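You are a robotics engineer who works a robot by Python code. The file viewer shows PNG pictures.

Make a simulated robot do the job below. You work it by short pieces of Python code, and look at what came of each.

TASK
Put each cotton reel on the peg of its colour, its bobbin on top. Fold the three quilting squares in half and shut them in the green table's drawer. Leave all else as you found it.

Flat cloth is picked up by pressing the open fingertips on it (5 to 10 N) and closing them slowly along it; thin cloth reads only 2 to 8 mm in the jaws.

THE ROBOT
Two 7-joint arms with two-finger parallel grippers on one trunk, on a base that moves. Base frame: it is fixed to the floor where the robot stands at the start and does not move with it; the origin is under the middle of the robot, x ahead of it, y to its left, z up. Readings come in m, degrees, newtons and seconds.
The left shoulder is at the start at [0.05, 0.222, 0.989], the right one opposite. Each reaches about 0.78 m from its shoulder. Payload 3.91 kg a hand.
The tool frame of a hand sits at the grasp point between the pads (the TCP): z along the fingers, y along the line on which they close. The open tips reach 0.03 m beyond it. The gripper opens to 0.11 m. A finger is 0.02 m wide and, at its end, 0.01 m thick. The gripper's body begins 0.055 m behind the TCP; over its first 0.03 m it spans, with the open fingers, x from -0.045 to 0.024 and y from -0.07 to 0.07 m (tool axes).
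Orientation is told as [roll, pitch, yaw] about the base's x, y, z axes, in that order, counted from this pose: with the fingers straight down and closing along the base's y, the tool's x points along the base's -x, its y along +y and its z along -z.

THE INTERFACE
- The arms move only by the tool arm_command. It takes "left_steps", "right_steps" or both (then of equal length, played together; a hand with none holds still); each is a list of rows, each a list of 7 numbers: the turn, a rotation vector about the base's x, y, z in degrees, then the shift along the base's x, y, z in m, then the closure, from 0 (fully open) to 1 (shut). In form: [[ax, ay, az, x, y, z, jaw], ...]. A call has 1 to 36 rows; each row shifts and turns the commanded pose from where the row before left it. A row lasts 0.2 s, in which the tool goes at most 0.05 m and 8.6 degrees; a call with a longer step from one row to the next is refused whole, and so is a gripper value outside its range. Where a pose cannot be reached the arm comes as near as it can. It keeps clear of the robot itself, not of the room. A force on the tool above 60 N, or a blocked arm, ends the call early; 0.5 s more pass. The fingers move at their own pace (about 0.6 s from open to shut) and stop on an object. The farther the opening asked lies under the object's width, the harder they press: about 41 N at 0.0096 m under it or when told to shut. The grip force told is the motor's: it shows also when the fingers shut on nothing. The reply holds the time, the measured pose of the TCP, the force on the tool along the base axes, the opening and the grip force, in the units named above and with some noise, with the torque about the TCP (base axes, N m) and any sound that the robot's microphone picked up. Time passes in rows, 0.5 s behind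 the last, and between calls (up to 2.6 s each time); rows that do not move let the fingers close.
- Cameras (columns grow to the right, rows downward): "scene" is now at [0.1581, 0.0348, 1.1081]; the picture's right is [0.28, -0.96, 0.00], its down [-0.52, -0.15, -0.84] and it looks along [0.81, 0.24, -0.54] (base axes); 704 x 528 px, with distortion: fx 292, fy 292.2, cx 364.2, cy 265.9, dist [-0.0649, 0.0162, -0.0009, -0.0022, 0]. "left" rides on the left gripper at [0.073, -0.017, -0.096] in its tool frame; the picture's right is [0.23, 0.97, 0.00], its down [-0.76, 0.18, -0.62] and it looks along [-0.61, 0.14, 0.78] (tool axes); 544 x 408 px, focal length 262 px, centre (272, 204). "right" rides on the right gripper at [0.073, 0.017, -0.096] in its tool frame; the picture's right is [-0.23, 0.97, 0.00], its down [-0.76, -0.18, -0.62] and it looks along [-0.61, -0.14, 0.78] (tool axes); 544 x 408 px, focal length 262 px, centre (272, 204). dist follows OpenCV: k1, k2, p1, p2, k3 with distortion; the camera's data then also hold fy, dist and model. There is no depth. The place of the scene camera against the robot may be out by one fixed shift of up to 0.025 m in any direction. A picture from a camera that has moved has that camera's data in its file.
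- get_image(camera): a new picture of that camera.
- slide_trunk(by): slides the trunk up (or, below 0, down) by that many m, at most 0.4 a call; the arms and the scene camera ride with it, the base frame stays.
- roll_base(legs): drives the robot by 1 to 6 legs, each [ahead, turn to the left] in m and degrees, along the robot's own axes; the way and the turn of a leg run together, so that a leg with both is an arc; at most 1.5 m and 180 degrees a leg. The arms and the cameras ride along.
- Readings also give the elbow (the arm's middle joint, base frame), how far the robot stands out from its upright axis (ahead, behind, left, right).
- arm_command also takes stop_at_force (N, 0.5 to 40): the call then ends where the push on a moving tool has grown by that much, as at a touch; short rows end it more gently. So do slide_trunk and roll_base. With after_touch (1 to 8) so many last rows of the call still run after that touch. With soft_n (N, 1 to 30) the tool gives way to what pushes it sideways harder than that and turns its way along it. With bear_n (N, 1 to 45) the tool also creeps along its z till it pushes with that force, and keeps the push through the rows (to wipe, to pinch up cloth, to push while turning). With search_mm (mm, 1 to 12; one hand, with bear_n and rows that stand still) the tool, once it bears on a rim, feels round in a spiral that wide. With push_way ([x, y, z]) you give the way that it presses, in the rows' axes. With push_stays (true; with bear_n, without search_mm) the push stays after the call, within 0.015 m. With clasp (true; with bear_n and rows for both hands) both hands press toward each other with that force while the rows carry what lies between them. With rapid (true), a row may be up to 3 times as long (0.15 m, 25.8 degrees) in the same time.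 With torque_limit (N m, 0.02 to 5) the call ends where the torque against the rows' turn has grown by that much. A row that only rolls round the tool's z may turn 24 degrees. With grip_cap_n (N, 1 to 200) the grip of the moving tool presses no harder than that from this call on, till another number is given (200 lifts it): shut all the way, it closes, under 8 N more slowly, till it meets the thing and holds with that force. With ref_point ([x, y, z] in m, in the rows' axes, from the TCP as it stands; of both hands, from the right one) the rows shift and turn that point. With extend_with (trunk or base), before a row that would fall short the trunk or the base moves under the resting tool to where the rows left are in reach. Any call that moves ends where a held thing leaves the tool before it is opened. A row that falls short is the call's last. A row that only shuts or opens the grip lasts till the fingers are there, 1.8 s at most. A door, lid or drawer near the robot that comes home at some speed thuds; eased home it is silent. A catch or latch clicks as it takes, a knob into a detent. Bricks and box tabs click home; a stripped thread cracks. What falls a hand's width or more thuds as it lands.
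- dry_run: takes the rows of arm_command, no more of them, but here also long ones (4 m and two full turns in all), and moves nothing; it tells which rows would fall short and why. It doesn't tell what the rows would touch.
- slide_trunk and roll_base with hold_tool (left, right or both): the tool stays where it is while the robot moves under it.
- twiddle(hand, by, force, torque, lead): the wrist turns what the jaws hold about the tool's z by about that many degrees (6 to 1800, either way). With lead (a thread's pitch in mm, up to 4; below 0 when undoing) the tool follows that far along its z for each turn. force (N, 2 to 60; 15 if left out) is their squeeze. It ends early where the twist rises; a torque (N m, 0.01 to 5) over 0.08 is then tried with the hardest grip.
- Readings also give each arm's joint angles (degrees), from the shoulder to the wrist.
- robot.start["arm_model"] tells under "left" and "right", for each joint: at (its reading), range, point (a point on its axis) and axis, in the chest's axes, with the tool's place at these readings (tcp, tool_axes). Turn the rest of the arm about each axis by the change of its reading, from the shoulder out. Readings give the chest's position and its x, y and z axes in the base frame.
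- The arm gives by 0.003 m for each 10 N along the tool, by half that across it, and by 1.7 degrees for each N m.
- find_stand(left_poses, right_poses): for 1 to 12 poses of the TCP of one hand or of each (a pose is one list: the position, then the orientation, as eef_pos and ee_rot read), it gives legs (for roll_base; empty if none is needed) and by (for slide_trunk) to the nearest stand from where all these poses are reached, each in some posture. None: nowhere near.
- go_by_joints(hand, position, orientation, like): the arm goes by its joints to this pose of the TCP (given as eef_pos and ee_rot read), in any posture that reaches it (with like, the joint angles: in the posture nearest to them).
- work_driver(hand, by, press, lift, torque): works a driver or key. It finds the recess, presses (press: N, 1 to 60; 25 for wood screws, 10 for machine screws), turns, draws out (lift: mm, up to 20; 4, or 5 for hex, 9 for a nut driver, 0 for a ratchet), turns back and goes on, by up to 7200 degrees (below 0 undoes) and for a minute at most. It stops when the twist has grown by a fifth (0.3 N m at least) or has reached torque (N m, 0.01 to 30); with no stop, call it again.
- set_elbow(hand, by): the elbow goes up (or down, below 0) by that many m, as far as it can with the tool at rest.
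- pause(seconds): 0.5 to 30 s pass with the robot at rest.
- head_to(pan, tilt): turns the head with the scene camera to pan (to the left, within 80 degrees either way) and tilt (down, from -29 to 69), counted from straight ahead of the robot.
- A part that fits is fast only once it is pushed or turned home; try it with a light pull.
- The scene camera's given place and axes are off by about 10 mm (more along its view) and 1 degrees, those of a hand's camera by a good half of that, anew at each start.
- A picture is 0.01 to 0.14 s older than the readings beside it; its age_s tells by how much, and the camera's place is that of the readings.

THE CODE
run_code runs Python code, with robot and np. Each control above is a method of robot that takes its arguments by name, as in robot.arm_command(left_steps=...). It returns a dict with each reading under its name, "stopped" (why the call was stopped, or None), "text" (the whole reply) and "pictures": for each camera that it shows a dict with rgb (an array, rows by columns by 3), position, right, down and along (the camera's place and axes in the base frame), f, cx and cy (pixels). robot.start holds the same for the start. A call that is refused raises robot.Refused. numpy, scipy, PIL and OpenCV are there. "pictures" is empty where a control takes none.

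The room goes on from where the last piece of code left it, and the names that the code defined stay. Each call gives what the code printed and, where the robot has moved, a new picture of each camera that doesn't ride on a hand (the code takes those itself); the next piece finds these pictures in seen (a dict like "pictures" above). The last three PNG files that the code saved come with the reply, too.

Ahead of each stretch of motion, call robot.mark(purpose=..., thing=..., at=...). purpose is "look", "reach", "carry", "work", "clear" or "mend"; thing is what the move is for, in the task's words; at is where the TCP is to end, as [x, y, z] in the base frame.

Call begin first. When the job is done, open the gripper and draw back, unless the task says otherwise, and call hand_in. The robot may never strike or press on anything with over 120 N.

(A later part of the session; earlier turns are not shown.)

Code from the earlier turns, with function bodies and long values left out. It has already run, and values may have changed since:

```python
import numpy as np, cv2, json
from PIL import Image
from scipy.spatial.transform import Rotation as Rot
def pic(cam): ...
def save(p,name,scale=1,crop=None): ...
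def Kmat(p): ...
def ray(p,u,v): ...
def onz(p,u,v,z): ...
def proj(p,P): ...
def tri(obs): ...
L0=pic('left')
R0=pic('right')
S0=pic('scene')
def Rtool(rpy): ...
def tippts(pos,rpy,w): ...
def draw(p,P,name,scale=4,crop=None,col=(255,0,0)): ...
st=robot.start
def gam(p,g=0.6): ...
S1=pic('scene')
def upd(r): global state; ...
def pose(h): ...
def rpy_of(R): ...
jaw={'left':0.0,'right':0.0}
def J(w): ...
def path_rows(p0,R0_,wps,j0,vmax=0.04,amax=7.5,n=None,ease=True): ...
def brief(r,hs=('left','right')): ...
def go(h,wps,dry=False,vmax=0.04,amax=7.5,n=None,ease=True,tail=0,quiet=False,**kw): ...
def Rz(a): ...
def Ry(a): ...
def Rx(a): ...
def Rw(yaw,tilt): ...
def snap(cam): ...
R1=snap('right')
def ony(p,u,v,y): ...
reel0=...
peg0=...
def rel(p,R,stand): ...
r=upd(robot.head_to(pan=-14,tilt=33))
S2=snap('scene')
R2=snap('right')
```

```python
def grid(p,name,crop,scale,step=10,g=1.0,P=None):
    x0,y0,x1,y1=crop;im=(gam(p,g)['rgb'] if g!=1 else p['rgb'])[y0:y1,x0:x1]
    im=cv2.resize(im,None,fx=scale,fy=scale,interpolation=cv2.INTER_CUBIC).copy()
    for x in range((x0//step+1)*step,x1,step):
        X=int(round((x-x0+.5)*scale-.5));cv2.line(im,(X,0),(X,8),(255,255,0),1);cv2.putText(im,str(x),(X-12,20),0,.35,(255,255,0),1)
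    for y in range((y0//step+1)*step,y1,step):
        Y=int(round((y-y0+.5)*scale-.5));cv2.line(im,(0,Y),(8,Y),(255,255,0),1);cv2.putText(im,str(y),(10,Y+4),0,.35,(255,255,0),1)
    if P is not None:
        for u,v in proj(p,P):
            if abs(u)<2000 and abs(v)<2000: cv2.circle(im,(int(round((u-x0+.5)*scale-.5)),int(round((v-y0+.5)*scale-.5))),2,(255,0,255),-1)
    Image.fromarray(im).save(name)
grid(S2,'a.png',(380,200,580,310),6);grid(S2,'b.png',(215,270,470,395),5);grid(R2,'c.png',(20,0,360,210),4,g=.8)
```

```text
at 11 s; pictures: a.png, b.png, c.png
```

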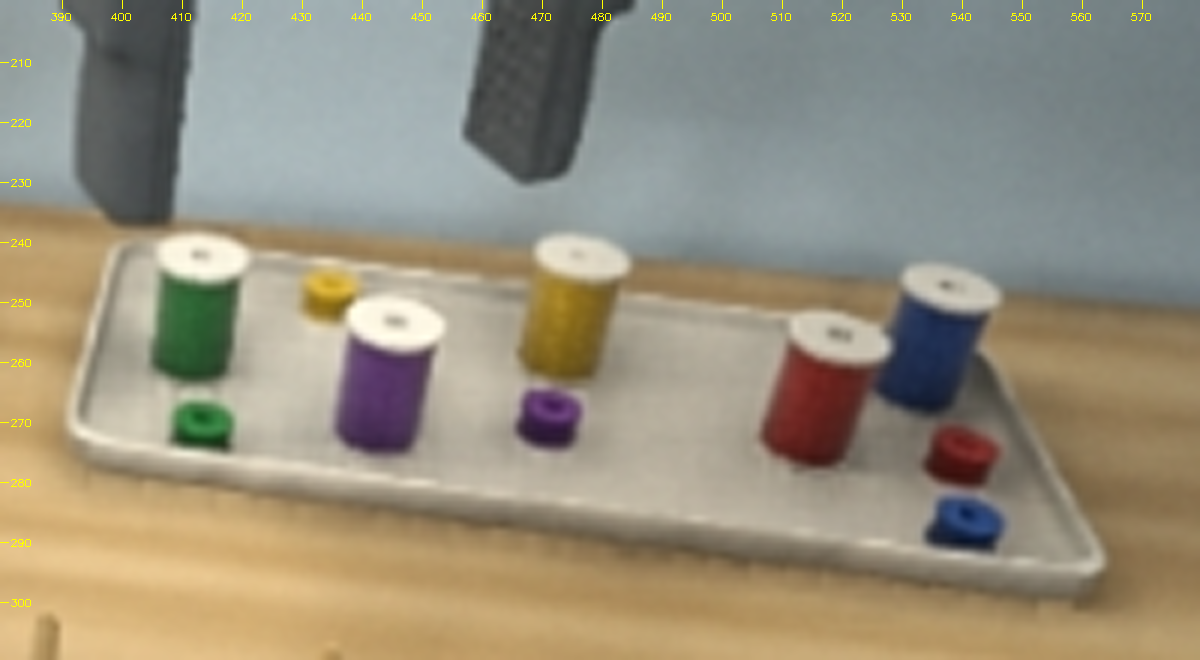

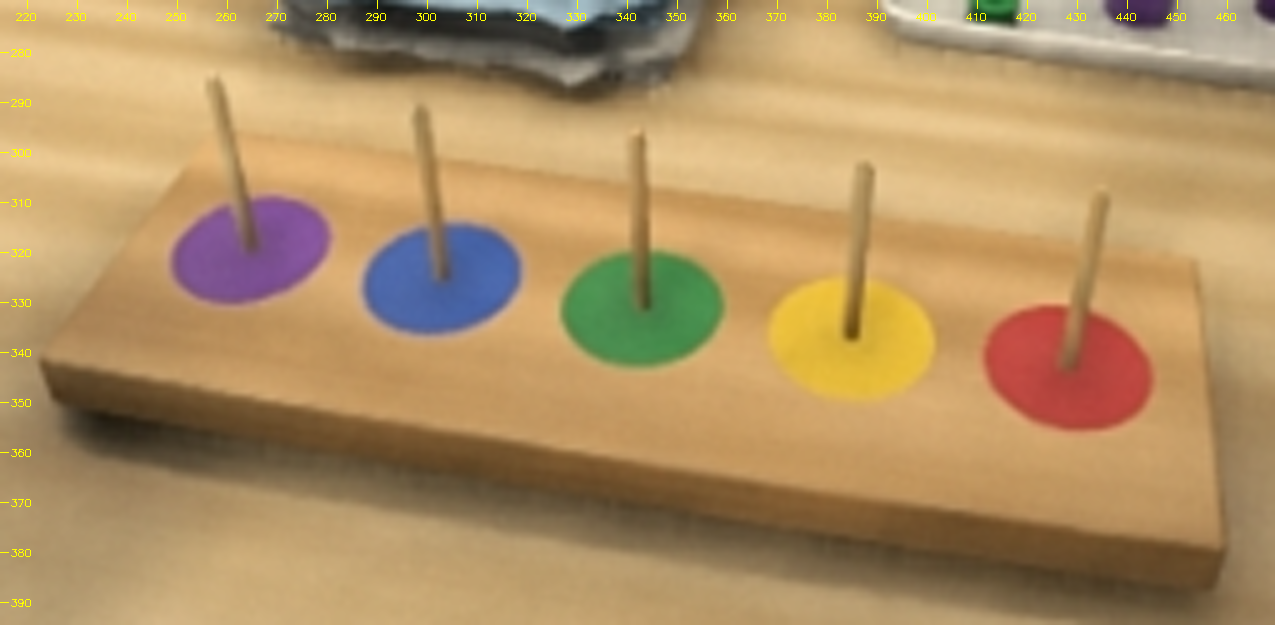

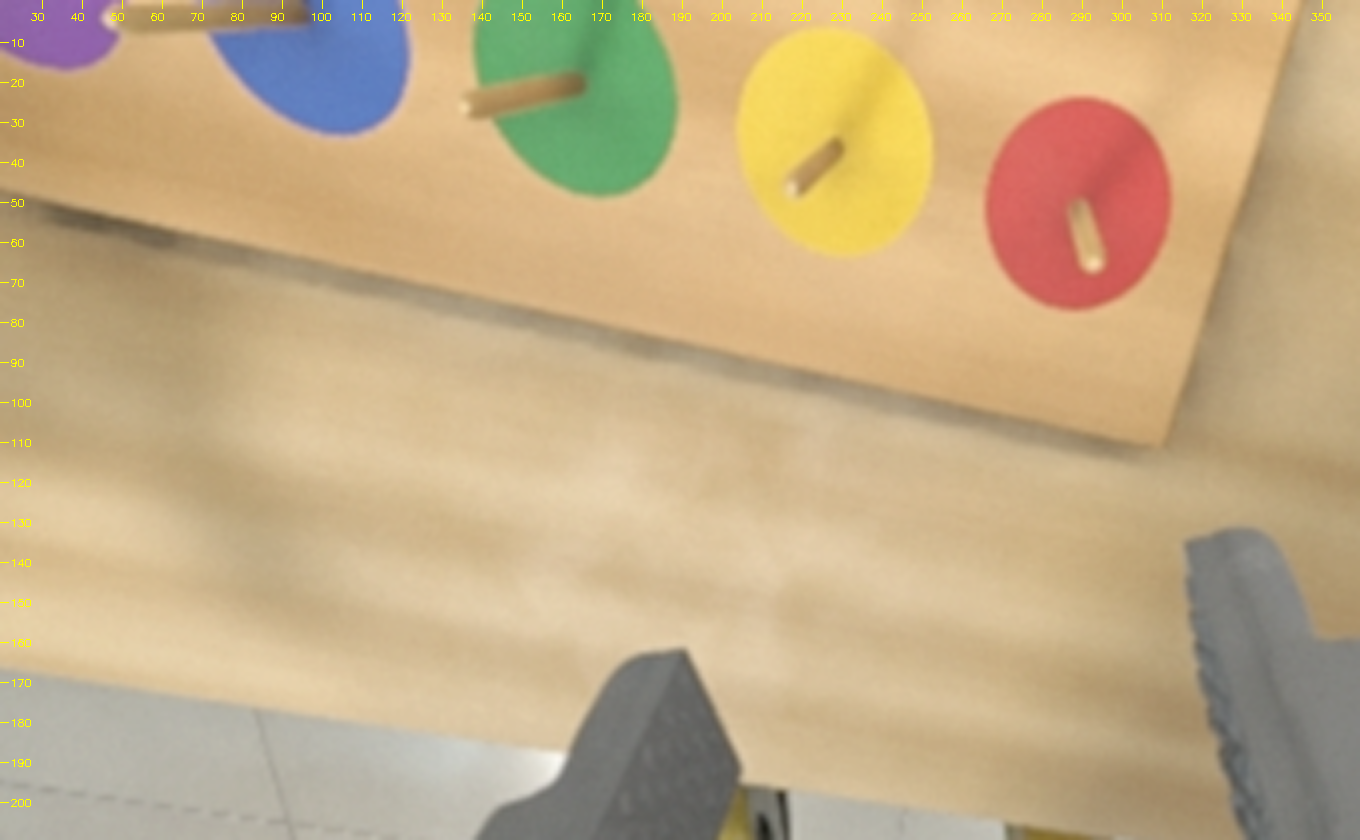

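```python
from scipy.optimize import least_squares
for p,c in ((S0,'scene'),(S1,'scene'),(L0,'left'),(R0,'right')):
    p['cam']=c;p['state']={k:v for k,v in st.items() if k not in('pictures','text')}
CAL={c:np.zeros(9) for c in('scene','left','right')}  # t(cam axes), r(cam axes), shift(robot axes; scene only)
def corr(p,cal=None):
    c=CAL[p['cam']] if cal is None else cal
    R=np.array([p['right'],p['down'],p['along']],float).T
    U,_,Vt=np.linalg.svd(R);R=U@Vt
    q=dict(p);pos=np.array(p['position'])+R@c[:3]
    if p['cam']=='scene': pos=pos+Rz(p['state']['robot x, y, heading'][2])@c[6:9]
    R=R@Rot.from_rotvec(c[3:6]).as_matrix()
    q['position']=pos;q['right'],q['down'],q['along']=R.T;q['cam']=None
    return q
def cc(crop,scale,X,Y): return (crop[0]+(X+.5)/scale-.5,crop[1]+(Y+.5)/scale-.5)
OBS=[];FOBS=[];PTS={}
def ob(p,name,uv,s=0.5): OBS.append((p,name,np.array(uv,float),s))
def fob(p,h,side,xs,uv,s=0.7):
    "inner corner of a fingertip: side=+-1 (tool y), xs=+-1 (tool x)"
    FOBS.append((p,h,side,xs,np.array(uv,float),s))
FING=np.array([0.0095,0.03,0.0])
def fpt(p,h,side,xs,F):
    s=p['state'];return np.array(s[h+'_eef_pos'])+Rtool(s[h+'_ee_rot'])@np.array([xs*F[0],side*(s[h+'_gripper_width']/2+F[2]),F[1]])
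def solve(verbose=True,extra=None):
    global FING
    names=sorted({o[1] for o in OBS})
    for n in names:
        if n not in PTS:
            oo=[(corr(p),*uv) for p,m,uv,s in OBS if m==n]
            PTS[n]=tri(oo)[0] if len(oo)>1 else onz(*oo[0],0.78)
    cams=['scene','left','right']
    x0=np.r_[np.concatenate([CAL[c] for c in cams]),FING,np.concatenate([PTS[n] for n in names])]
    sg={'scene':np.r_[.007,.007,.012,[.017]*3,[.012]*3],'left':np.r_[.005,.005,.008,[.01]*3,[1e-5]*3],'right':np.r_[.005,.005,.008,[.01]*3,[1e-5]*3]}
    def f(x,det=False):
        cal={c:x[9*i:9*i+9] for i,c in enumerate(cams)};F=x[27:30];X={n:x[30+3*i:33+3*i] for i,n in enumerate(names)}
        cache={};res=[];d=[]
        def C(p):
            if id(p) not in cache: cache[id(p)]=corr(p,cal[p['cam']])
            return cache[id(p)]
        for p,n,uv,s in OBS:
            e=proj(C(p),X[n])[0]-uv;res+=list(e/s);d.append((p['cam'],p['state']['t'],n,e))
        for p,h,sd,xs,uv,s in FOBS:
            e=proj(C(p),fpt(p,h,sd,xs,F))[0]-uv;res+=list(e/s);d.append((p['cam'],p['state']['t'],(h,sd,xs),e))
        for c in cams: res+=list(cal[c]/sg[c])
        res+=list((F-[.01,.03,0])/[.001,.001,.0007])
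        for n in names: res+=list((X[n]-PTS[n])/1.0)
        if extra: res+=list(extra(X))
        return d if det else np.array(res)
    r=least_squares(f,x0,loss='soft_l1',f_scale=2,x_scale=.01)
    x=r.x
    for i,c in enumerate(cams): CAL[c]=x[9*i:9*i+9].copy()
    FING=x[27:30].copy()
    cov=np.linalg.pinv(r.jac.T@r.jac);sd=np.sqrt(np.diag(cov))
    for i,n in enumerate(names): PTS[n]=x[30+3*i:33+3*i].copy()
    if verbose:
        for i,c in enumerate(cams): print(c,'t mm',CAL[c][:3]*1e3,'r deg',np.degrees(CAL[c][3:6]),'sh',CAL[c][6:]*1e3,'sd',sd[9*i:9*i+3]*1e3)
        print('FING',FING,'cost',r.cost,'n',len(r.fun))
        for i,n in enumerate(names): print(n,PTS[n],(sd[30+3*i:33+3*i]*1e3).round(1))
        for d in f(x,True):
            if np.abs(d[3]).max()>1.2: print('res',d)
COL=['purple','blue','green','yellow','red']
# fingertips
fob(S0,'left',1,-1,(214.8,271.4),1);fob(S0,'left',1,1,(202.6,281.2),1);fob(S0,'left',-1,1,(301.6,301.8),1)
fob(S0,'right',1,1,(501,264),1);fob(S0,'right',-1,-1,(631,272.8),1);fob(S0,'right',-1,1,(642.2,285.8),1)
cl=(110,110);cr=(110,100)
fob(L0,'left',-1,-1,cc(cl,4,223,222),1);fob(L0,'left',-1,1,cc(cl,4,222,108),1);fob(L0,'left',1,-1,cc(cl,4,945,366));fob(L0,'left',1,1,cc(cl,4,993,270))
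fob(R0,'right',-1,-1,cc(cr,4,218,397));fob(R0,'right',-1,1,cc(cr,4,150,284));fob(R0,'right',1,-1,cc(cr,4,1038,244));fob(R0,'right',1,1,cc(cr,4,1038,96))
c=(20,0)
fob(R2,'right',-1,-1,cc(c,4,742,768));fob(R2,'right',-1,1,cc(c,4,686,649));fob(R2,'right',1,1,cc(c,4,1185,541))
for n,XY in dict(red=(1078,207),yellow=(835,146),green=(577,83),blue=(300,12)).items(): ob(R2,'base_'+n,cc(c,4,*XY),.7)
for n,XY in dict(red=(1092,263),yellow=(795,187),green=(472,106),blue=(117,17)).items(): ob(R2,'tip_'+n,cc(c,4,*XY),.8)
ob(R2,'rackFR',cc(c,4,1164,448))
c=(380,200)
fob(S2,'right',1,1,cc(c,6,464,135),1);fob(S2,'right',1,-1,cc(c,6,522,182),1);fob(S2,'right',-1,-1,cc(c,6,171,224),1)
for n,XY in dict(green=(203,257),purple=(396,323),yellow=(581,257),red=(840,337),blue=(950,288)).items(): ob(S2,'reel_'+n,cc(c,6,*XY))
for n,XY in dict(green=(203,417),purple=(551,405),yellow=(331,284),red=(965,443),blue=(968,514)).items(): ob(S2,'bob_'+n,cc(c,6,*XY))
c=(215,270)
for n,XY in dict(purple=(251,249),blue=(442,278),green=(643,307),yellow=(852,336),red=(1068,366)).items(): ob(S2,'base_'+n,cc(c,5,*XY))
for n,XY in dict(purple=(215,84),blue=(421,111),green=(638,137),yellow=(865,168),red=(1101,195)).items(): ob(S2,'tip_'+n,cc(c,5,*XY),.7)
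ob(S2,'rackFR',cc(c,5,1225,548));ob(S2,'rackFL',cc(c,5,39,358))
c=(190,170)
for n,XY in dict(purple=(212,296),blue=(315,303),red=(638,329)).items(): ob(S0,'base_'+n,cc(c,4,*XY))
ob(S0,'tip_red',cc(c,4,637,220),.8);ob(S0,'rackFR',cc(c,4,703,394),.7);ob(S0,'rackFL',cc(c,4,100,340),.7)
for n,XY in dict(green=(653,124),purple=(738,146),yellow=(840,122),red=(951,149),blue=(1018,132)).items(): ob(S0,'reel_'+n,cc(c,4,*XY))
for n,XY in dict(green=(650,196),purple=(821,190),red=(1019,202),blue=(1007,225)).items(): ob(S0,'bob_'+n,cc(c,4,*XY),.7)
ob(S0,'tabR',(592.5,353));ob(S1,'tabR',(576.5,95),1);ob(R2,'tabR',(486.5,239),1);ob(R0,'tabR',cc(cr,4,325,358),1)
ob(S0,'tabL',(87,306));ob(S2,'tabL',(8.5,450.5),1)
def extra(X):
    r=[]
    for n in COL:
        r+=list((X['tip_'+n]-X['base_'+n])[:2]/.0005)
        r+=[(X['tip_'+n][2]-X['tip_red'][2])/.0003,(X['base_'+n][2]-X['base_red'][2])/.0003,(X['reel_'+n][2]-X['reel_red'][2])/.0003,(X['bob_'+n][2]-X['bob_red'][2])/.0003]
    r+=[(X['tabR'][2]-X['tabL'][2])/.0005,(X['rackFR'][2]-X['base_red'][2])/.001,(X['rackFL'][2]-X['base_red'][2])/.001]
    return r
solve(extra=extra)
```

```text
scene t mm [-4.9909  5.5979 -3.75  ] r deg [ 0.3086  1.1002 -0.2766] sh [-0.5604 -0.4509 -9.0676] sd [1.7474 3.5894 2.4277]
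left t mm [ 4.7259 -0.6756 -8.6566] r deg [-0.003   0.1444 -0.2202] sh [ 0. -0. -0.] sd [1.6741 1.5735 1.2848]
right t mm [ 8.4516 -0.8301 12.0729] r deg [-0.0145 -0.1174 -0.3213] sh [-0.  0.  0.] sd [0.4519 0.8031 1.0898]
FING [0.0095 0.0299 0.0007] cost 23.3391073047995 n 279
base_blue [0.6521 0.3981 0.781 ] [0.8 1.  1.5]
base_green [0.6606 0.3362 0.781 ] [0.8 0.7 1.5]
base_purple [0.6433 0.4595 0.781 ] [1.2 1.3 1.5]
base_red [0.6779 0.2137 0.7809] [0.7 0.6 1.5]
base_yellow [0.6694 0.2749 0.7809] [0.7 0.6 1.5]
bob_blue [0.8959 0.0259 0.775 ] [3.8 1.6 2.6]
bob_green [0.8699 0.2687 0.775 ] [3.9 1.3 2.7]
bob_purple [0.9172 0.1565 0.775 ] [4.1 1.3 2.7]
bob_red [0.9402 0.0196 0.775 ] [4.1 1.7 2.6]
bob_yellow [0.9779 0.2386 0.775 ] [4.7 1.5 2.7]
rackFL [0.5844 0.4906 0.7808] [1.4 1.7 1.8]
rackFR [0.63   0.1663 0.78  ] [0.8 0.6 1.5]
reel_blue [0.9853 0.0278 0.8094] [3.9 1.6 2.3]
reel_green [0.9169 0.2808 0.8095] [3.8 1.4 2.3]
reel_purple [0.8933 0.2126 0.8094] [3.5 1.2 2.3]
reel_red [0.9344 0.0706 0.8094] [3.6 1.3 2.3]
reel_yellow [0.9633 0.1538 0.8094] [3.9 1.3 2.3]
tabL [0.3908 0.6199 0.7584] [1.5 2.8 1.8]
tabR [ 0.5284 -0.2288  0.7584] [1.5 1.2 1.7]
tip_blue [0.6522 0.3979 0.8447] [0.8 1.  1.4]
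tip_green [0.6607 0.3361 0.8447] [0.7 0.7 1.4]
tip_purple [0.6434 0.4594 0.8447] [1.2 1.3 1.4]
tip_red [0.6777 0.2137 0.8447] [0.7 0.5 1.3]
tip_yellow [0.6692 0.2748 0.8447] [0.7 0.6 1.4]
res ('right', 11.4, ('right', 1, 1), array([-1.4681,  0.6117]))
at 11 s; pictures: none, as the robot has not moved
```

```python
d=PTS['tabL']-PTS['tabR'];TY=np.degrees(np.arctan2(-d[0],d[1]));print('table yaw',TY)
eu=Rz(TY)[:,0];ev=Rz(TY)[:,1]
def uz(obs):
    A=[];b=[]
    for p,u,v in obs:
        o,w=ray(corr(p),u,v);a=np.array([w[2],-(w@eu)]);A.append(a);b.append(a@[o@eu,o[2]])
    return np.linalg.lstsq(np.array(A),np.array(b),rcond=None)[0]
print('shelf front bottom',uz([(S0,400,57),(S2,350,33)]),'top',uz([(S0,400,43),(S2,350,11)]))
print('lamp',uz([(S0,400,63),(S2,350,43.5)]))
print('bracket',tri([(corr(S0),499,110),(corr(S2),626,121)]))
print('back edge',onz(corr(S2),590,252,.7585)@eu,'edge',PTS['tabL']@eu)
for n in COL: print(n,PTS['reel_'+n]@eu,PTS['reel_'+n]@ev,'| bob',PTS['bob_'+n]@eu,PTS['bob_'+n]@ev,'| peg',PTS['tip_'+n]@eu,PTS['tip_'+n]@ev)
for uv in [(267,265),(335,283),(360,232),(297,228)]: print(onz(corr(S2),*uv,.79))
```

```text
table yaw 9.205583328475408
shelf front bottom [0.8307 1.146 ] top [0.8518 1.1706]
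lamp [0.8482 1.1372]
bracket (array([ 1.1055, -0.0826,  1.0486]), [0.0001496991007638565, 0.00014969910076433879])
back edge 1.0815987200807486 edge 0.48494463206054295
purple 0.915780855377833 0.0669371624212068 | bob 0.9303762358194471 0.0077535328281995875 | peg 0.7085906913058044 0.35055999539787686
blue 0.9770971314536094 -0.1302208773520751 | bob 0.888462911432738 -0.11772041829199399 | peg 0.7074855120706061 0.2884607715475575
green 0.9499691865357557 0.1305274276979867 | bob 0.9017129982094905 0.12605322093123947 | peg 0.7059459676058377 0.22604481609692056
yellow 0.9755110814402532 -0.002319302492146211 | bob 1.0034465202754617 0.0790857527488978 | peg 0.704569458412651 0.1641668021259269
red 0.9336723033181106 -0.07975994162116723 | bob 0.9312328238939566 -0.1310762492416251 | peg 0.7031146229646578 0.10250660128062401
[0.7665 0.5362 0.79  ]
[0.756  0.3895 0.79  ]
[0.9627 0.4136 0.79  ]
[0.932  0.5632 0.79  ]
at 11 s; pictures: none, as the robot has not moved
```

```python
def T(u,v,z): return eu*u+ev*v+np.array([0,0,z])
def toT(p): return np.array([p@eu,p@ev,p[2]])
TILT=37
RW=Rw(TY+8,TILT)
robot.mark(purpose="reach",thing="purple cotton reel",at=[float(x) for x in PTS['reel_purple']])
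w1=[(T(0.715,0.17,0.915),RW,J(0.05))]
go('right',w1,dry=True)
r=go('right',w1)
R3=snap('right');S3=snap('scene')
grid(R3,'a.png',(0,0,544,408),2,step=50,P=np.array([PTS[k+n] for k in('tip_','base_','reel_','bob_') for n in COL]) if False else None)
grid(corr(R3),'b.png',(0,100,400,300),3,step=20,P=np.array([PTS[k+n] for k in('tip_','base_') for n in COL]))
```

```text
7 every row is in reach
t 13.2 stopped None
right [0.6789, 0.2822, 0.9149] [0.0, 36.8, -162.7] F [1.5, 0.7, -3.4] w 0.0502 0.1 q [140.3, 26.7, -128.0, 121.8, -95.0, 65.9, 104.7] el [0.616, -0.009, 1.191]
  > right joints allow a turn about the tool's z of: [70.0, -270.0]
at 13 s; pictures: scene, a.png, b.png
```

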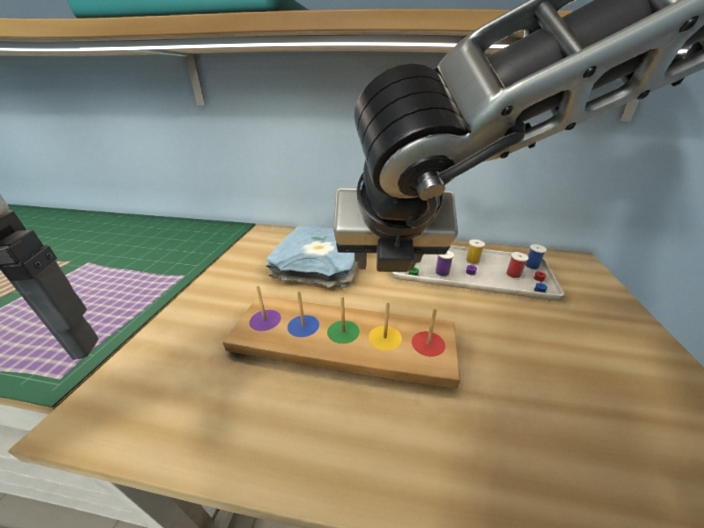

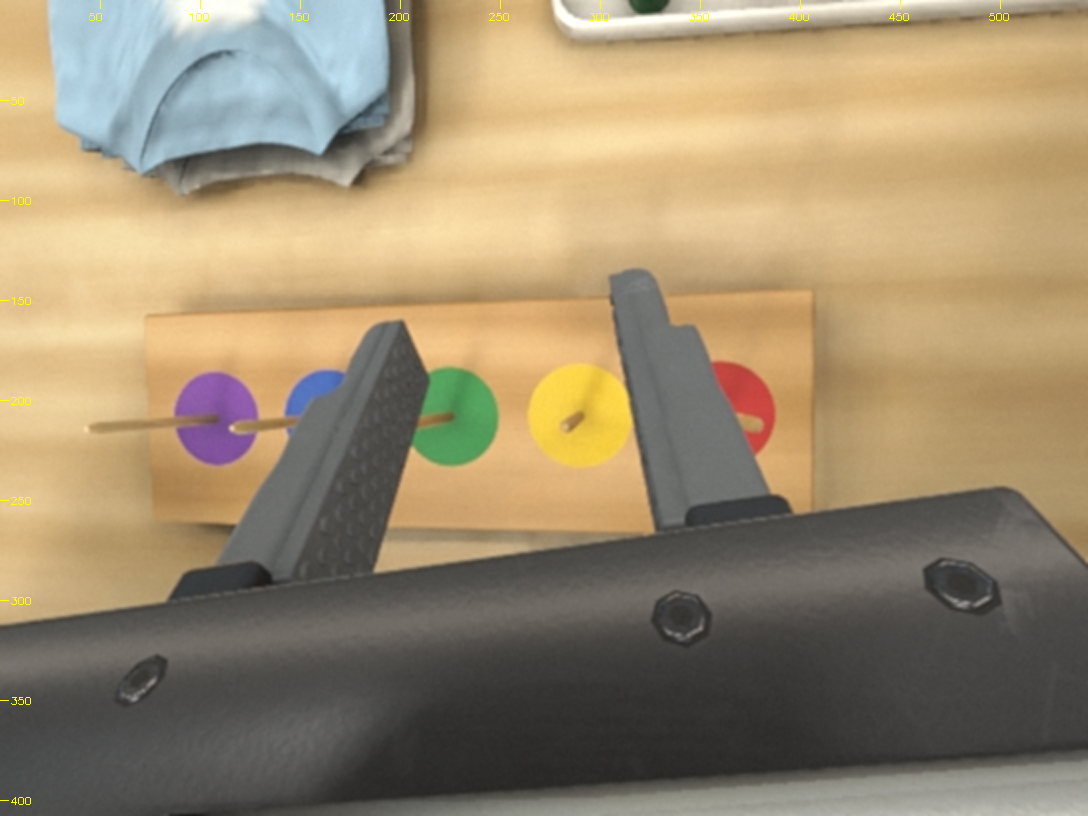

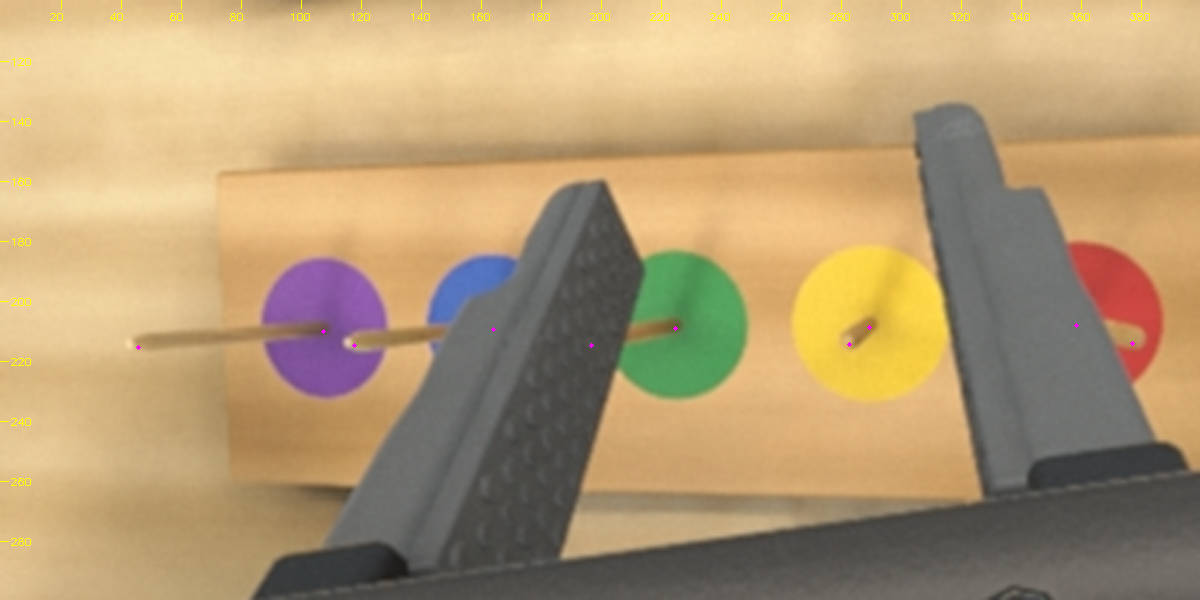

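```python
from scipy.ndimage import map_coordinates, gaussian_filter1d
def fitcirc(p,c,r,span=0.003,n=72,angs=None,it=3,sign=None,chan=None,show=None):
    q=corr(p);im=p['rgb'].astype(float);c=np.array(c,float)
    A=np.radians(np.linspace(0,360,n,endpoint=False) if angs is None else np.array(angs,float))
    for k in range(it):
        rs=np.linspace(max(r-span,0.0003),r+span,41);E=[];W=[]
        for a in A:
            d=np.array([np.cos(a),np.sin(a),0]);uv=proj(q,c+rs[:,None]*d)
            if uv[:,0].min()<1 or uv[:,1].min()<1 or uv[:,0].max()>im.shape[1]-2 or uv[:,1].max()>im.shape[0]-2: continue
            pr=np.array([map_coordinates(im[...,j],[uv[:,1],uv[:,0]],order=1) for j in range(3)])
            g=gaussian_filter1d(pr,1.5,axis=1,order=1)
            if chan is not None: m=np.array(chan)@g
            elif sign: m=sign*g.sum(0)
            else: m=np.linalg.norm(g,axis=0)
            i=int(np.argmax(m[2:-2]))+2
            lo=i;hi=i
            while lo>0 and m[lo-1]>.6*m[i]: lo-=1
            while hi<40 and m[hi+1]>.6*m[i]: hi+=1
            w=np.maximum(m[lo:hi+1]-.6*m[i],1e-9);E.append(c+(w@rs[lo:hi+1])/w.sum()*d);W.append(m[i])
        E=np.array(E)
        best=None;rng=np.random.default_rng(0)
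        for t in range(200):
            s=E[rng.choice(len(E),3,replace=False),:2]
            try: cc_=np.linalg.solve(2*(s[1:]-s[0]),(s[1:]**2).sum(1)-(s[0]**2).sum())
            except Exception: continue
            rr=np.linalg.norm(s[0]-cc_)
            if abs(rr-r)>span: continue
            e=np.abs(np.linalg.norm(E[:,:2]-cc_,axis=1)-rr);sc=np.minimum(e,.0004).sum()
            if best is None or sc<best[0]: best=(sc,cc_,rr,e<.0004)
        inl=best[3]
        o=least_squares(lambda x:np.linalg.norm(E[inl,:2]-x[:2],axis=1)-x[2],[*best[1],best[2]])
        c[:2]=o.x[:2];r=o.x[2]
    return dict(c=c,r=r,inl=inl.mean(),rms=o.fun.std(),uv=proj(q,c)[0],E=E[inl])
for p in (R2,R3,S2):
    for n in COL:
        try:
            f=fitcirc(p,PTS['base_'+n],.024,span=.004);print(p['cam'],n,f['c']-PTS['base_'+n],round(f['r'],4),round(f['inl'],2),round(f['rms'],5),f['uv'])
        except Exception as e: print(n,e)
RW=Rw(TY+8,TILT)
w1=[(T(0.84,0.105,0.885),None,None),(PTS['reel_purple']+[0,0,0.055],RW,J(0.05))]
go('right',w1,dry=True)
r=go('right',w1)
R4=snap('right')
grid(R4,'a.png',(0,0,544,408),2,step=50)
grid(corr(R4),'b.png',(120,40,544,270),3,step=20,P=np.array([PTS[k+n] for k in('reel_','bob_') for n in COL]))
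```

```text
right purple [-0.0003 -0.0001  0.    ] 0.0236 0.9 7e-05 [ 21.2896 -15.2979]
right blue [-0.0003 -0.0001  0.    ] 0.0237 0.95 6e-05 [94.8589  2.925 ]
right green [-0.0001  0.0003  0.    ] 0.0237 0.94 8e-05 [163.7415  20.2949]
right yellow [-0.0001  0.0002  0.    ] 0.0239 1.0 0.00013 [228.3798  36.4635]
right red [-0.0001 -0.      0.    ] 0.0237 1.0 7e-05 [289.0432  51.8893]
right purple [0.0012 0.0001 0.    ] 0.0238 0.93 8e-05 [107.4513 208.8525]
right blue [0.001  0.0002 0.    ] 0.0235 0.43 0.00014 [163.8587 208.3537]
right green [0.0011 0.0003 0.    ] 0.0237 0.74 6e-05 [224.5288 207.9411]
right yellow [0.001  0.0002 0.    ] 0.0238 0.86 0.00013 [289.1866 207.3885]
right red [ 0.0011 -0.0004  0.    ] 0.0237 0.44 9e-05 [359.1312 206.9432]
scene purple [0.0005 0.0004 0.    ] 0.0238 0.83 0.00016 [264.8251 319.1093]
scene blue [0.0004 0.0003 0.    ] 0.0237 0.9 0.00017 [302.9989 324.8106]
scene green [0.0004 0.0006 0.    ] 0.0237 0.89 0.00014 [343.0338 330.7221]
scene yellow [0.0003 0.0003 0.    ] 0.0239 0.93 0.00016 [384.8295 336.6057]
scene red [ 0.0003 -0.0001  0.    ] 0.0238 0.85 0.00016 [428.077  342.6127]
8 every row is in reach
t 15.3 stopped None
right [0.8935, 0.2128, 0.8642] [0.0, 37.2, -162.7] F [0.3, -0.3, 0.4] w 0.0502 0.1 q [117.6, 48.2, -124.2, 93.2, -107.2, 57.6, 67.3] el [0.672, -0.081, 1.076]
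  > right joints allow a turn about the tool's z of: [110.0, -240.0]
at 15 s; pictures: scene, a.png, b.png
```

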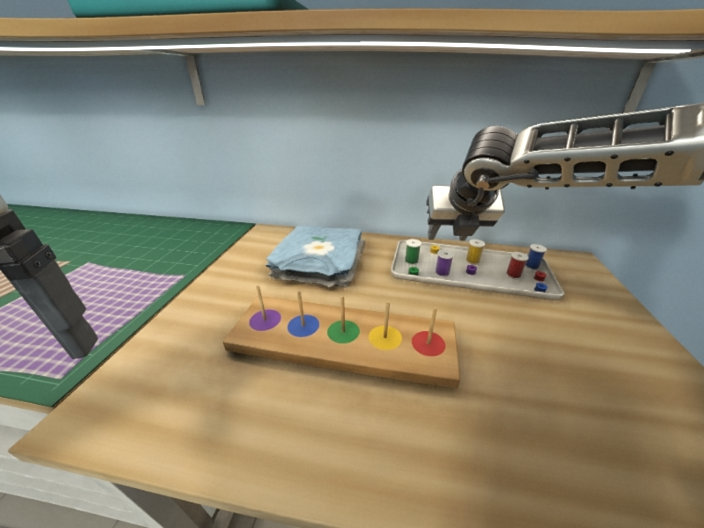

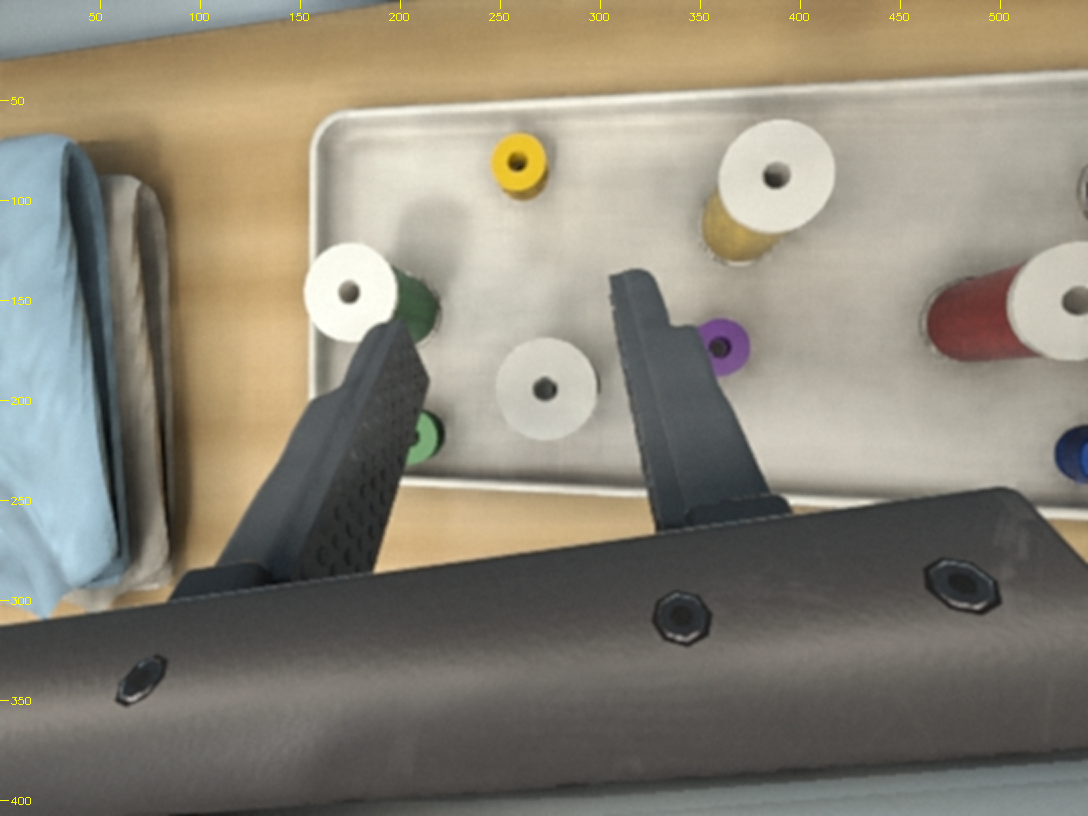

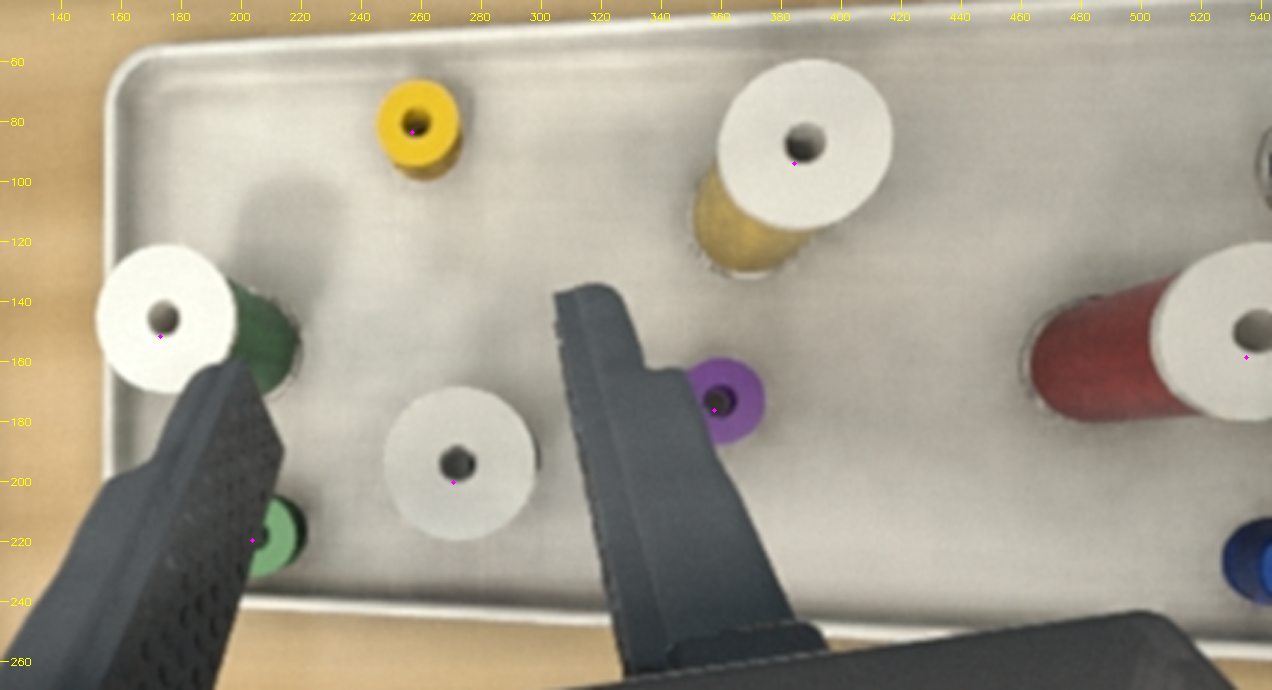

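```python
def rm(p,name): 
    OBS[:]=[o for o in OBS if not(o[0] is p and o[1]==name)]
for p in (R2,R3,S2):
    for n in COL:
        f=fitcirc(p,PTS['base_'+n],.0237,span=.003);rm(p,'base_'+n)
        if f['uv'][1]>0: ob(p,'base_'+n,f['uv'],.25 if f['inl']>.7 else .6)
c=(0,100)
for n,XY in dict(purple=(135,344),blue=(355,342),yellow=(849,340),red=(1135,338)).items(): ob(R3,'tip_'+n,cc(c,3,*XY),.7)
fob(R3,'right',-1,-1,cc(c,3,645,267));fob(R3,'right',-1,1,cc(c,3,604,179));fob(R3,'right',1,1,cc(c,3,913,114))
c=(120,40)
for n,XY in dict(green=(164,318),purple=(458,463),yellow=(805,143),red=(1255,331)).items():
    g=onz(corr(R4),*cc(c,3,*XY),PTS['reel_red'][2]);f=fitcirc(R4,g,.016,span=.002);h=fitcirc(R4,g,.0038,span=.002,sign=1)
    print(n,f['c'],round(f['r'],4),f['inl'],h['c']-f['c'],h['r']);ob(R4,'reel_'+n,f['uv'],.3)
for n,XY in dict(yellow=(417,122),purple=(719,400),green=(255,535)).items():
    g=onz(corr(R4),*cc(c,3,*XY),PTS['bob_red'][2]);f=fitcirc(R4,g,.0105,span=.002);h=fitcirc(R4,g,.0038,span=.002,sign=1)
    print(n,f['c'],round(f['r'],4),f['inl'],h['c']-f['c'],h['r']);ob(R4,'bob_'+n,f['uv'] if n!='green' else cc(c,3,*XY),.4 if n!='green' else 1)
solve(extra=extra)
```

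```text
green [0.9207 0.2802 0.8094] 0.0162 0.8611111111111112 [0.0001 0.0003 0.    ] 0.003674512321124154
purple [0.8973 0.212  0.8094] 0.016 0.9861111111111112 [-0.0001  0.0001  0.    ] 0.003677673696821406
yellow [0.967  0.1525 0.8094] 0.0161 0.9861111111111112 [ 0.0004 -0.0002  0.    ] 0.003769943208248763
red [0.9386 0.0712 0.8094] 0.0157 0.875 [ 0.0006 -0.0017  0.    ] 0.003904591776283742
yellow [0.9802 0.2375 0.775 ] 0.0104 0.9444444444444444 [0.0002 0.0004 0.    ] 0.0036166117181654924
purple [0.9196 0.1553 0.775 ] 0.0103 0.6666666666666666 [0.     0.0001 0.    ] 0.0038922676147622156
green [0.8717 0.267  0.775 ] 0.0101 0.5416666666666666 [-0.0004  0.0017  0.    ] 0.004507811708879011
scene t mm [-6.0998  5.2467 -3.1083] r deg [ 0.3274  1.2312 -0.2553] sh [-1.2062 -0.9087 -8.036 ] sd [1.3456 3.4943 2.3079]
left t mm [ 4.7238 -0.0202 -9.8118] r deg [-0.0117  0.1488 -0.2218] sh [-0.  0.  0.] sd [1.6787 1.5029 0.8779]
right t mm [ 8.1435  0.3116 10.8975] r deg [ 0.0701 -0.0596 -0.1767] sh [-0.  0.  0.] sd [0.328  0.3648 0.4516]
FING [0.0095 0.0289 0.0009] cost 32.36803847597104 n 317
base_blue [0.6526 0.3977 0.7825] [0.6 0.6 0.9]
base_green [0.6611 0.3363 0.7824] [0.5 0.4 0.9]
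base_purple [0.6442 0.4593 0.7823] [0.7 0.8 0.9]
base_red [0.6781 0.2133 0.7824] [0.5 0.3 0.9]
base_yellow [0.6696 0.2749 0.7824] [0.5 0.3 0.9]
bob_blue [0.8968 0.0248 0.7758] [2.1 1.1 1.1]
bob_green [0.8707 0.268  0.7758] [0.9 0.7 1.1]
bob_purple [0.9187 0.155  0.7757] [0.5 0.4 1.1]
bob_red [0.9413 0.0183 0.7758] [2.3 1.1 1.1]
bob_yellow [0.9796 0.2373 0.7757] [0.8 0.4 1.1]
rackFL [0.5849 0.4899 0.7822] [1.2 1.5 1.3]
rackFR [0.6301 0.1661 0.7812] [0.7 0.5 1.1]
reel_blue [0.9885 0.026  0.8094] [2.5 1.  1. ]
reel_green [0.9202 0.2807 0.8094] [0.5 0.5 0.9]
reel_purple [0.8964 0.212  0.8094] [0.4 0.3 0.9]
reel_red [0.9378 0.0698 0.8094] [0.4 0.6 0.9]
reel_yellow [0.9666 0.1519 0.8094] [0.6 0.3 1. ]
tabL [0.3918 0.6194 0.7596] [1.2 2.4 1.5]
tabR [ 0.528  -0.2292  0.7597] [1.4 1.2 1.5]
tip_blue [0.6527 0.3976 0.8461] [0.6 0.6 0.8]
tip_green [0.6611 0.336  0.8461] [0.6 0.5 0.8]
tip_purple [0.6441 0.4593 0.8462] [0.7 0.9 0.8]
tip_red [0.6779 0.2132 0.8462] [0.5 0.4 0.8]
tip_yellow [0.6694 0.2747 0.8461] [0.5 0.4 0.8]
res ('scene', 0.0, 'tabR', array([-0.8211,  1.2699]))
res ('right', 0.0, ('right', -1, -1), array([ 1.381 , -0.1134]))
res ('right', 0.0, ('right', 1, -1), array([ 0.8306, -1.4196]))
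res ('right', 13.2, ('right', -1, -1), array([-0.1803,  1.358 ]))
at 15 s; pictures: none, as the robot has not moved
```

```python
GZ=0.008
def grip(h,w,n=3,**kw):
    j=J(w);r=upd(robot.arm_command(**{h+'_steps':[[0,0,0,0,0,0,j]]},**kw));jaw[h]=j;brief(r,(h,));return r
g=PTS['reel_purple']-[0,0,GZ]
robot.mark(purpose="reach",thing="purple cotton reel",at=[float(x) for x in g])
r=go('right',[(g,RW,None)],vmax=.025)
R5=snap('right')
r=grip('right',0.025)
R6=snap('right')
for p in (R5,R6):
    f=fitcirc(p,PTS['reel_purple'],.016,span=.002);h=fitcirc(p,PTS['reel_purple'],.0037,span=.002,sign=1);print(f['c'],f['r'],f['inl'],f['uv'],h['c'],h['r'])
grid(corr(R5),'a.png',(140,100,400,290),4,step=20,P=[PTS['reel_purple']]);grid(corr(R6),'b.png',(140,100,400,290),4,step=20,P=[PTS['reel_purple']])
```

```text
t 16.4 stopped None
right [0.8961, 0.2121, 0.8013] [0.1, 37.2, -162.7] F [1.8, 1.0, -0.3] w 0.0502 0.1 q [108.2, 48.3, -123.0, 92.5, -115.9, 53.4, 72.7] el [0.682, -0.075, 1.044]
  > right joints allow a turn about the tool's z of: [110.0, -250.0]
t 17.0 stopped None
right [0.8961, 0.2122, 0.8022] [0.0, 37.2, -162.7] F [1.1, 1.0, 1.0] w 0.031 23.2 q [108.3, 48.4, -123.0, 92.5, -115.8, 53.5, 72.6] el [0.681, -0.075, 1.044]
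  > right joints allow a turn about the tool's z of: [110.0, -250.0]
[0.8965 0.2121 0.8094] 0.016205270918141633 0.9166666666666666 [247.8391 200.2144] [0.8964 0.2124 0.8094] 0.0037983842878557186
[0.8964 0.2122 0.8094] 0.016186599470858418 0.9166666666666666 [248.2481 200.1797] [0.8964 0.2123 0.8094] 0.0038572754464129195
at 17 s; pictures: scene, a.png, b.png
```

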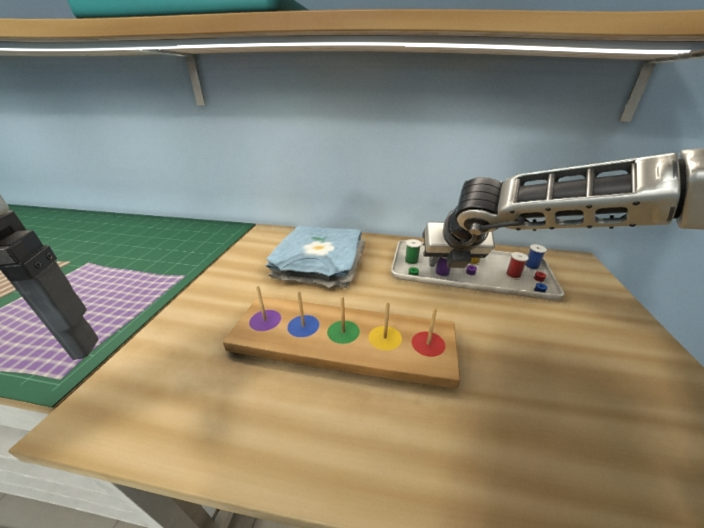

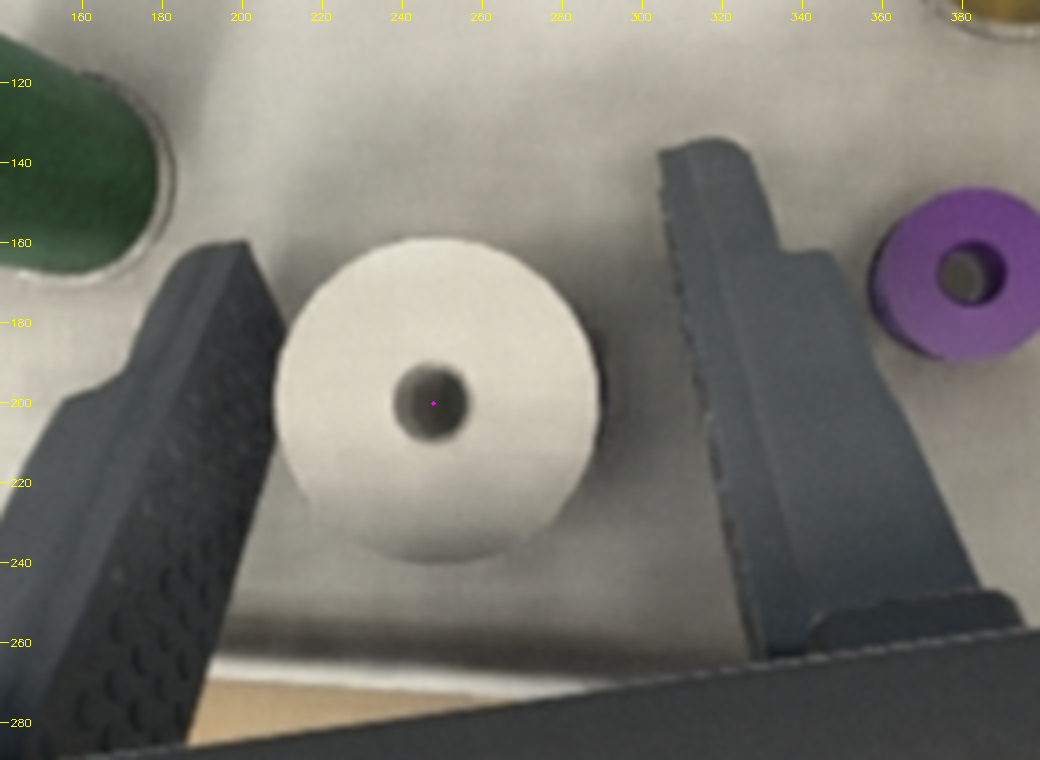

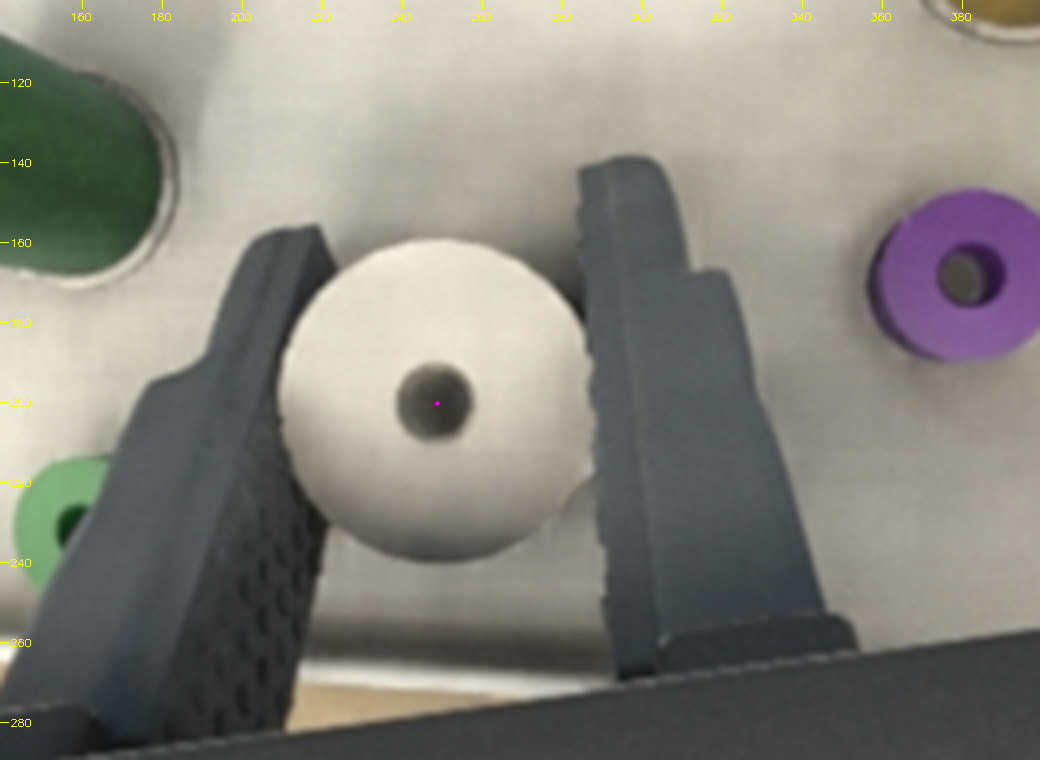

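```python
ob(R5,'reel_purple',fitcirc(R5,PTS['reel_purple'],.016,span=.002)['uv'],.3)
for n,nm,r_ in (('purple','bob_',.0104),('yellow','bob_',.0104),('yellow','reel_',.016),('green','reel_',.016)):
    try:
        f=fitcirc(R5,PTS[nm+n],r_,span=.002);print(nm,n,f['c']-PTS[nm+n],f['r'],f['inl'],f['uv'])
        if f['inl']>.6: ob(R5,nm+n,f['uv'],.4)
    except Exception as e: print(e)
solve(verbose=False,extra=extra)
p0,Rg=pose('right')
hold_off=PTS['reel_purple']-p0   # top centre minus TCP, world axes (orientation is kept)
print(hold_off)
def hover_of(n,z): return np.array([*(PTS['base_'+n]-hold_off)[:2],z])
hv=hover_of('purple',0.897)
w=[(p0+[0,0,.03],RW,None),(p0+[-.015,0.005,.068],None,None),(T(.80,.21,.905),None,None),(hv+[.02,-.02,.008],None,None),(hv,None,None)]
robot.mark(purpose="carry",thing="purple cotton reel",at=[float(x) for x in hv-[0,0,.075]])
d=go('right',w,dry=True)
if 'every row' in d['text']:
    r=go('right',w,tail=1)
    R7=snap('right')
    grid(corr(R7),'a.png',(100,100,544,300),3,step=20,P=[PTS[k+n] for k in('tip_','base_') for n in COL])
```

```text
bob_ purple [-0.     -0.0001  0.    ] 0.01050759690794325 0.7916666666666666 [382.4956 168.1189]
bob_ yellow [ 0.0001 -0.      0.    ] 0.010441734156091561 0.9722222222222222 [233.8819  33.3304]
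reel_ yellow [ 0.0003 -0.0002  0.    ] 0.016253828981563277 0.7333333333333333 [438.5514  21.562 ]
reel_ green [0.0002 0.0002 0.    ] 0.01619816200864709 0.9722222222222222 [ 96.6423 124.4041]
[ 0.0004 -0.0002  0.0077]
12 every row is in reach
t 19.9 stopped None
right [0.644, 0.459, 0.8969] [0.1, 36.8, -163.2] F [3.0, 0.5, -1.2] w 0.031 23.5 q [114.9, 0.1, -107.9, 84.5, -99.9, 81.1, 100.8] el [0.615, 0.155, 1.108]
  > right joints allow a turn about the tool's z of: [70.0, -270.0]
at 20 s; pictures: scene, a.png
```

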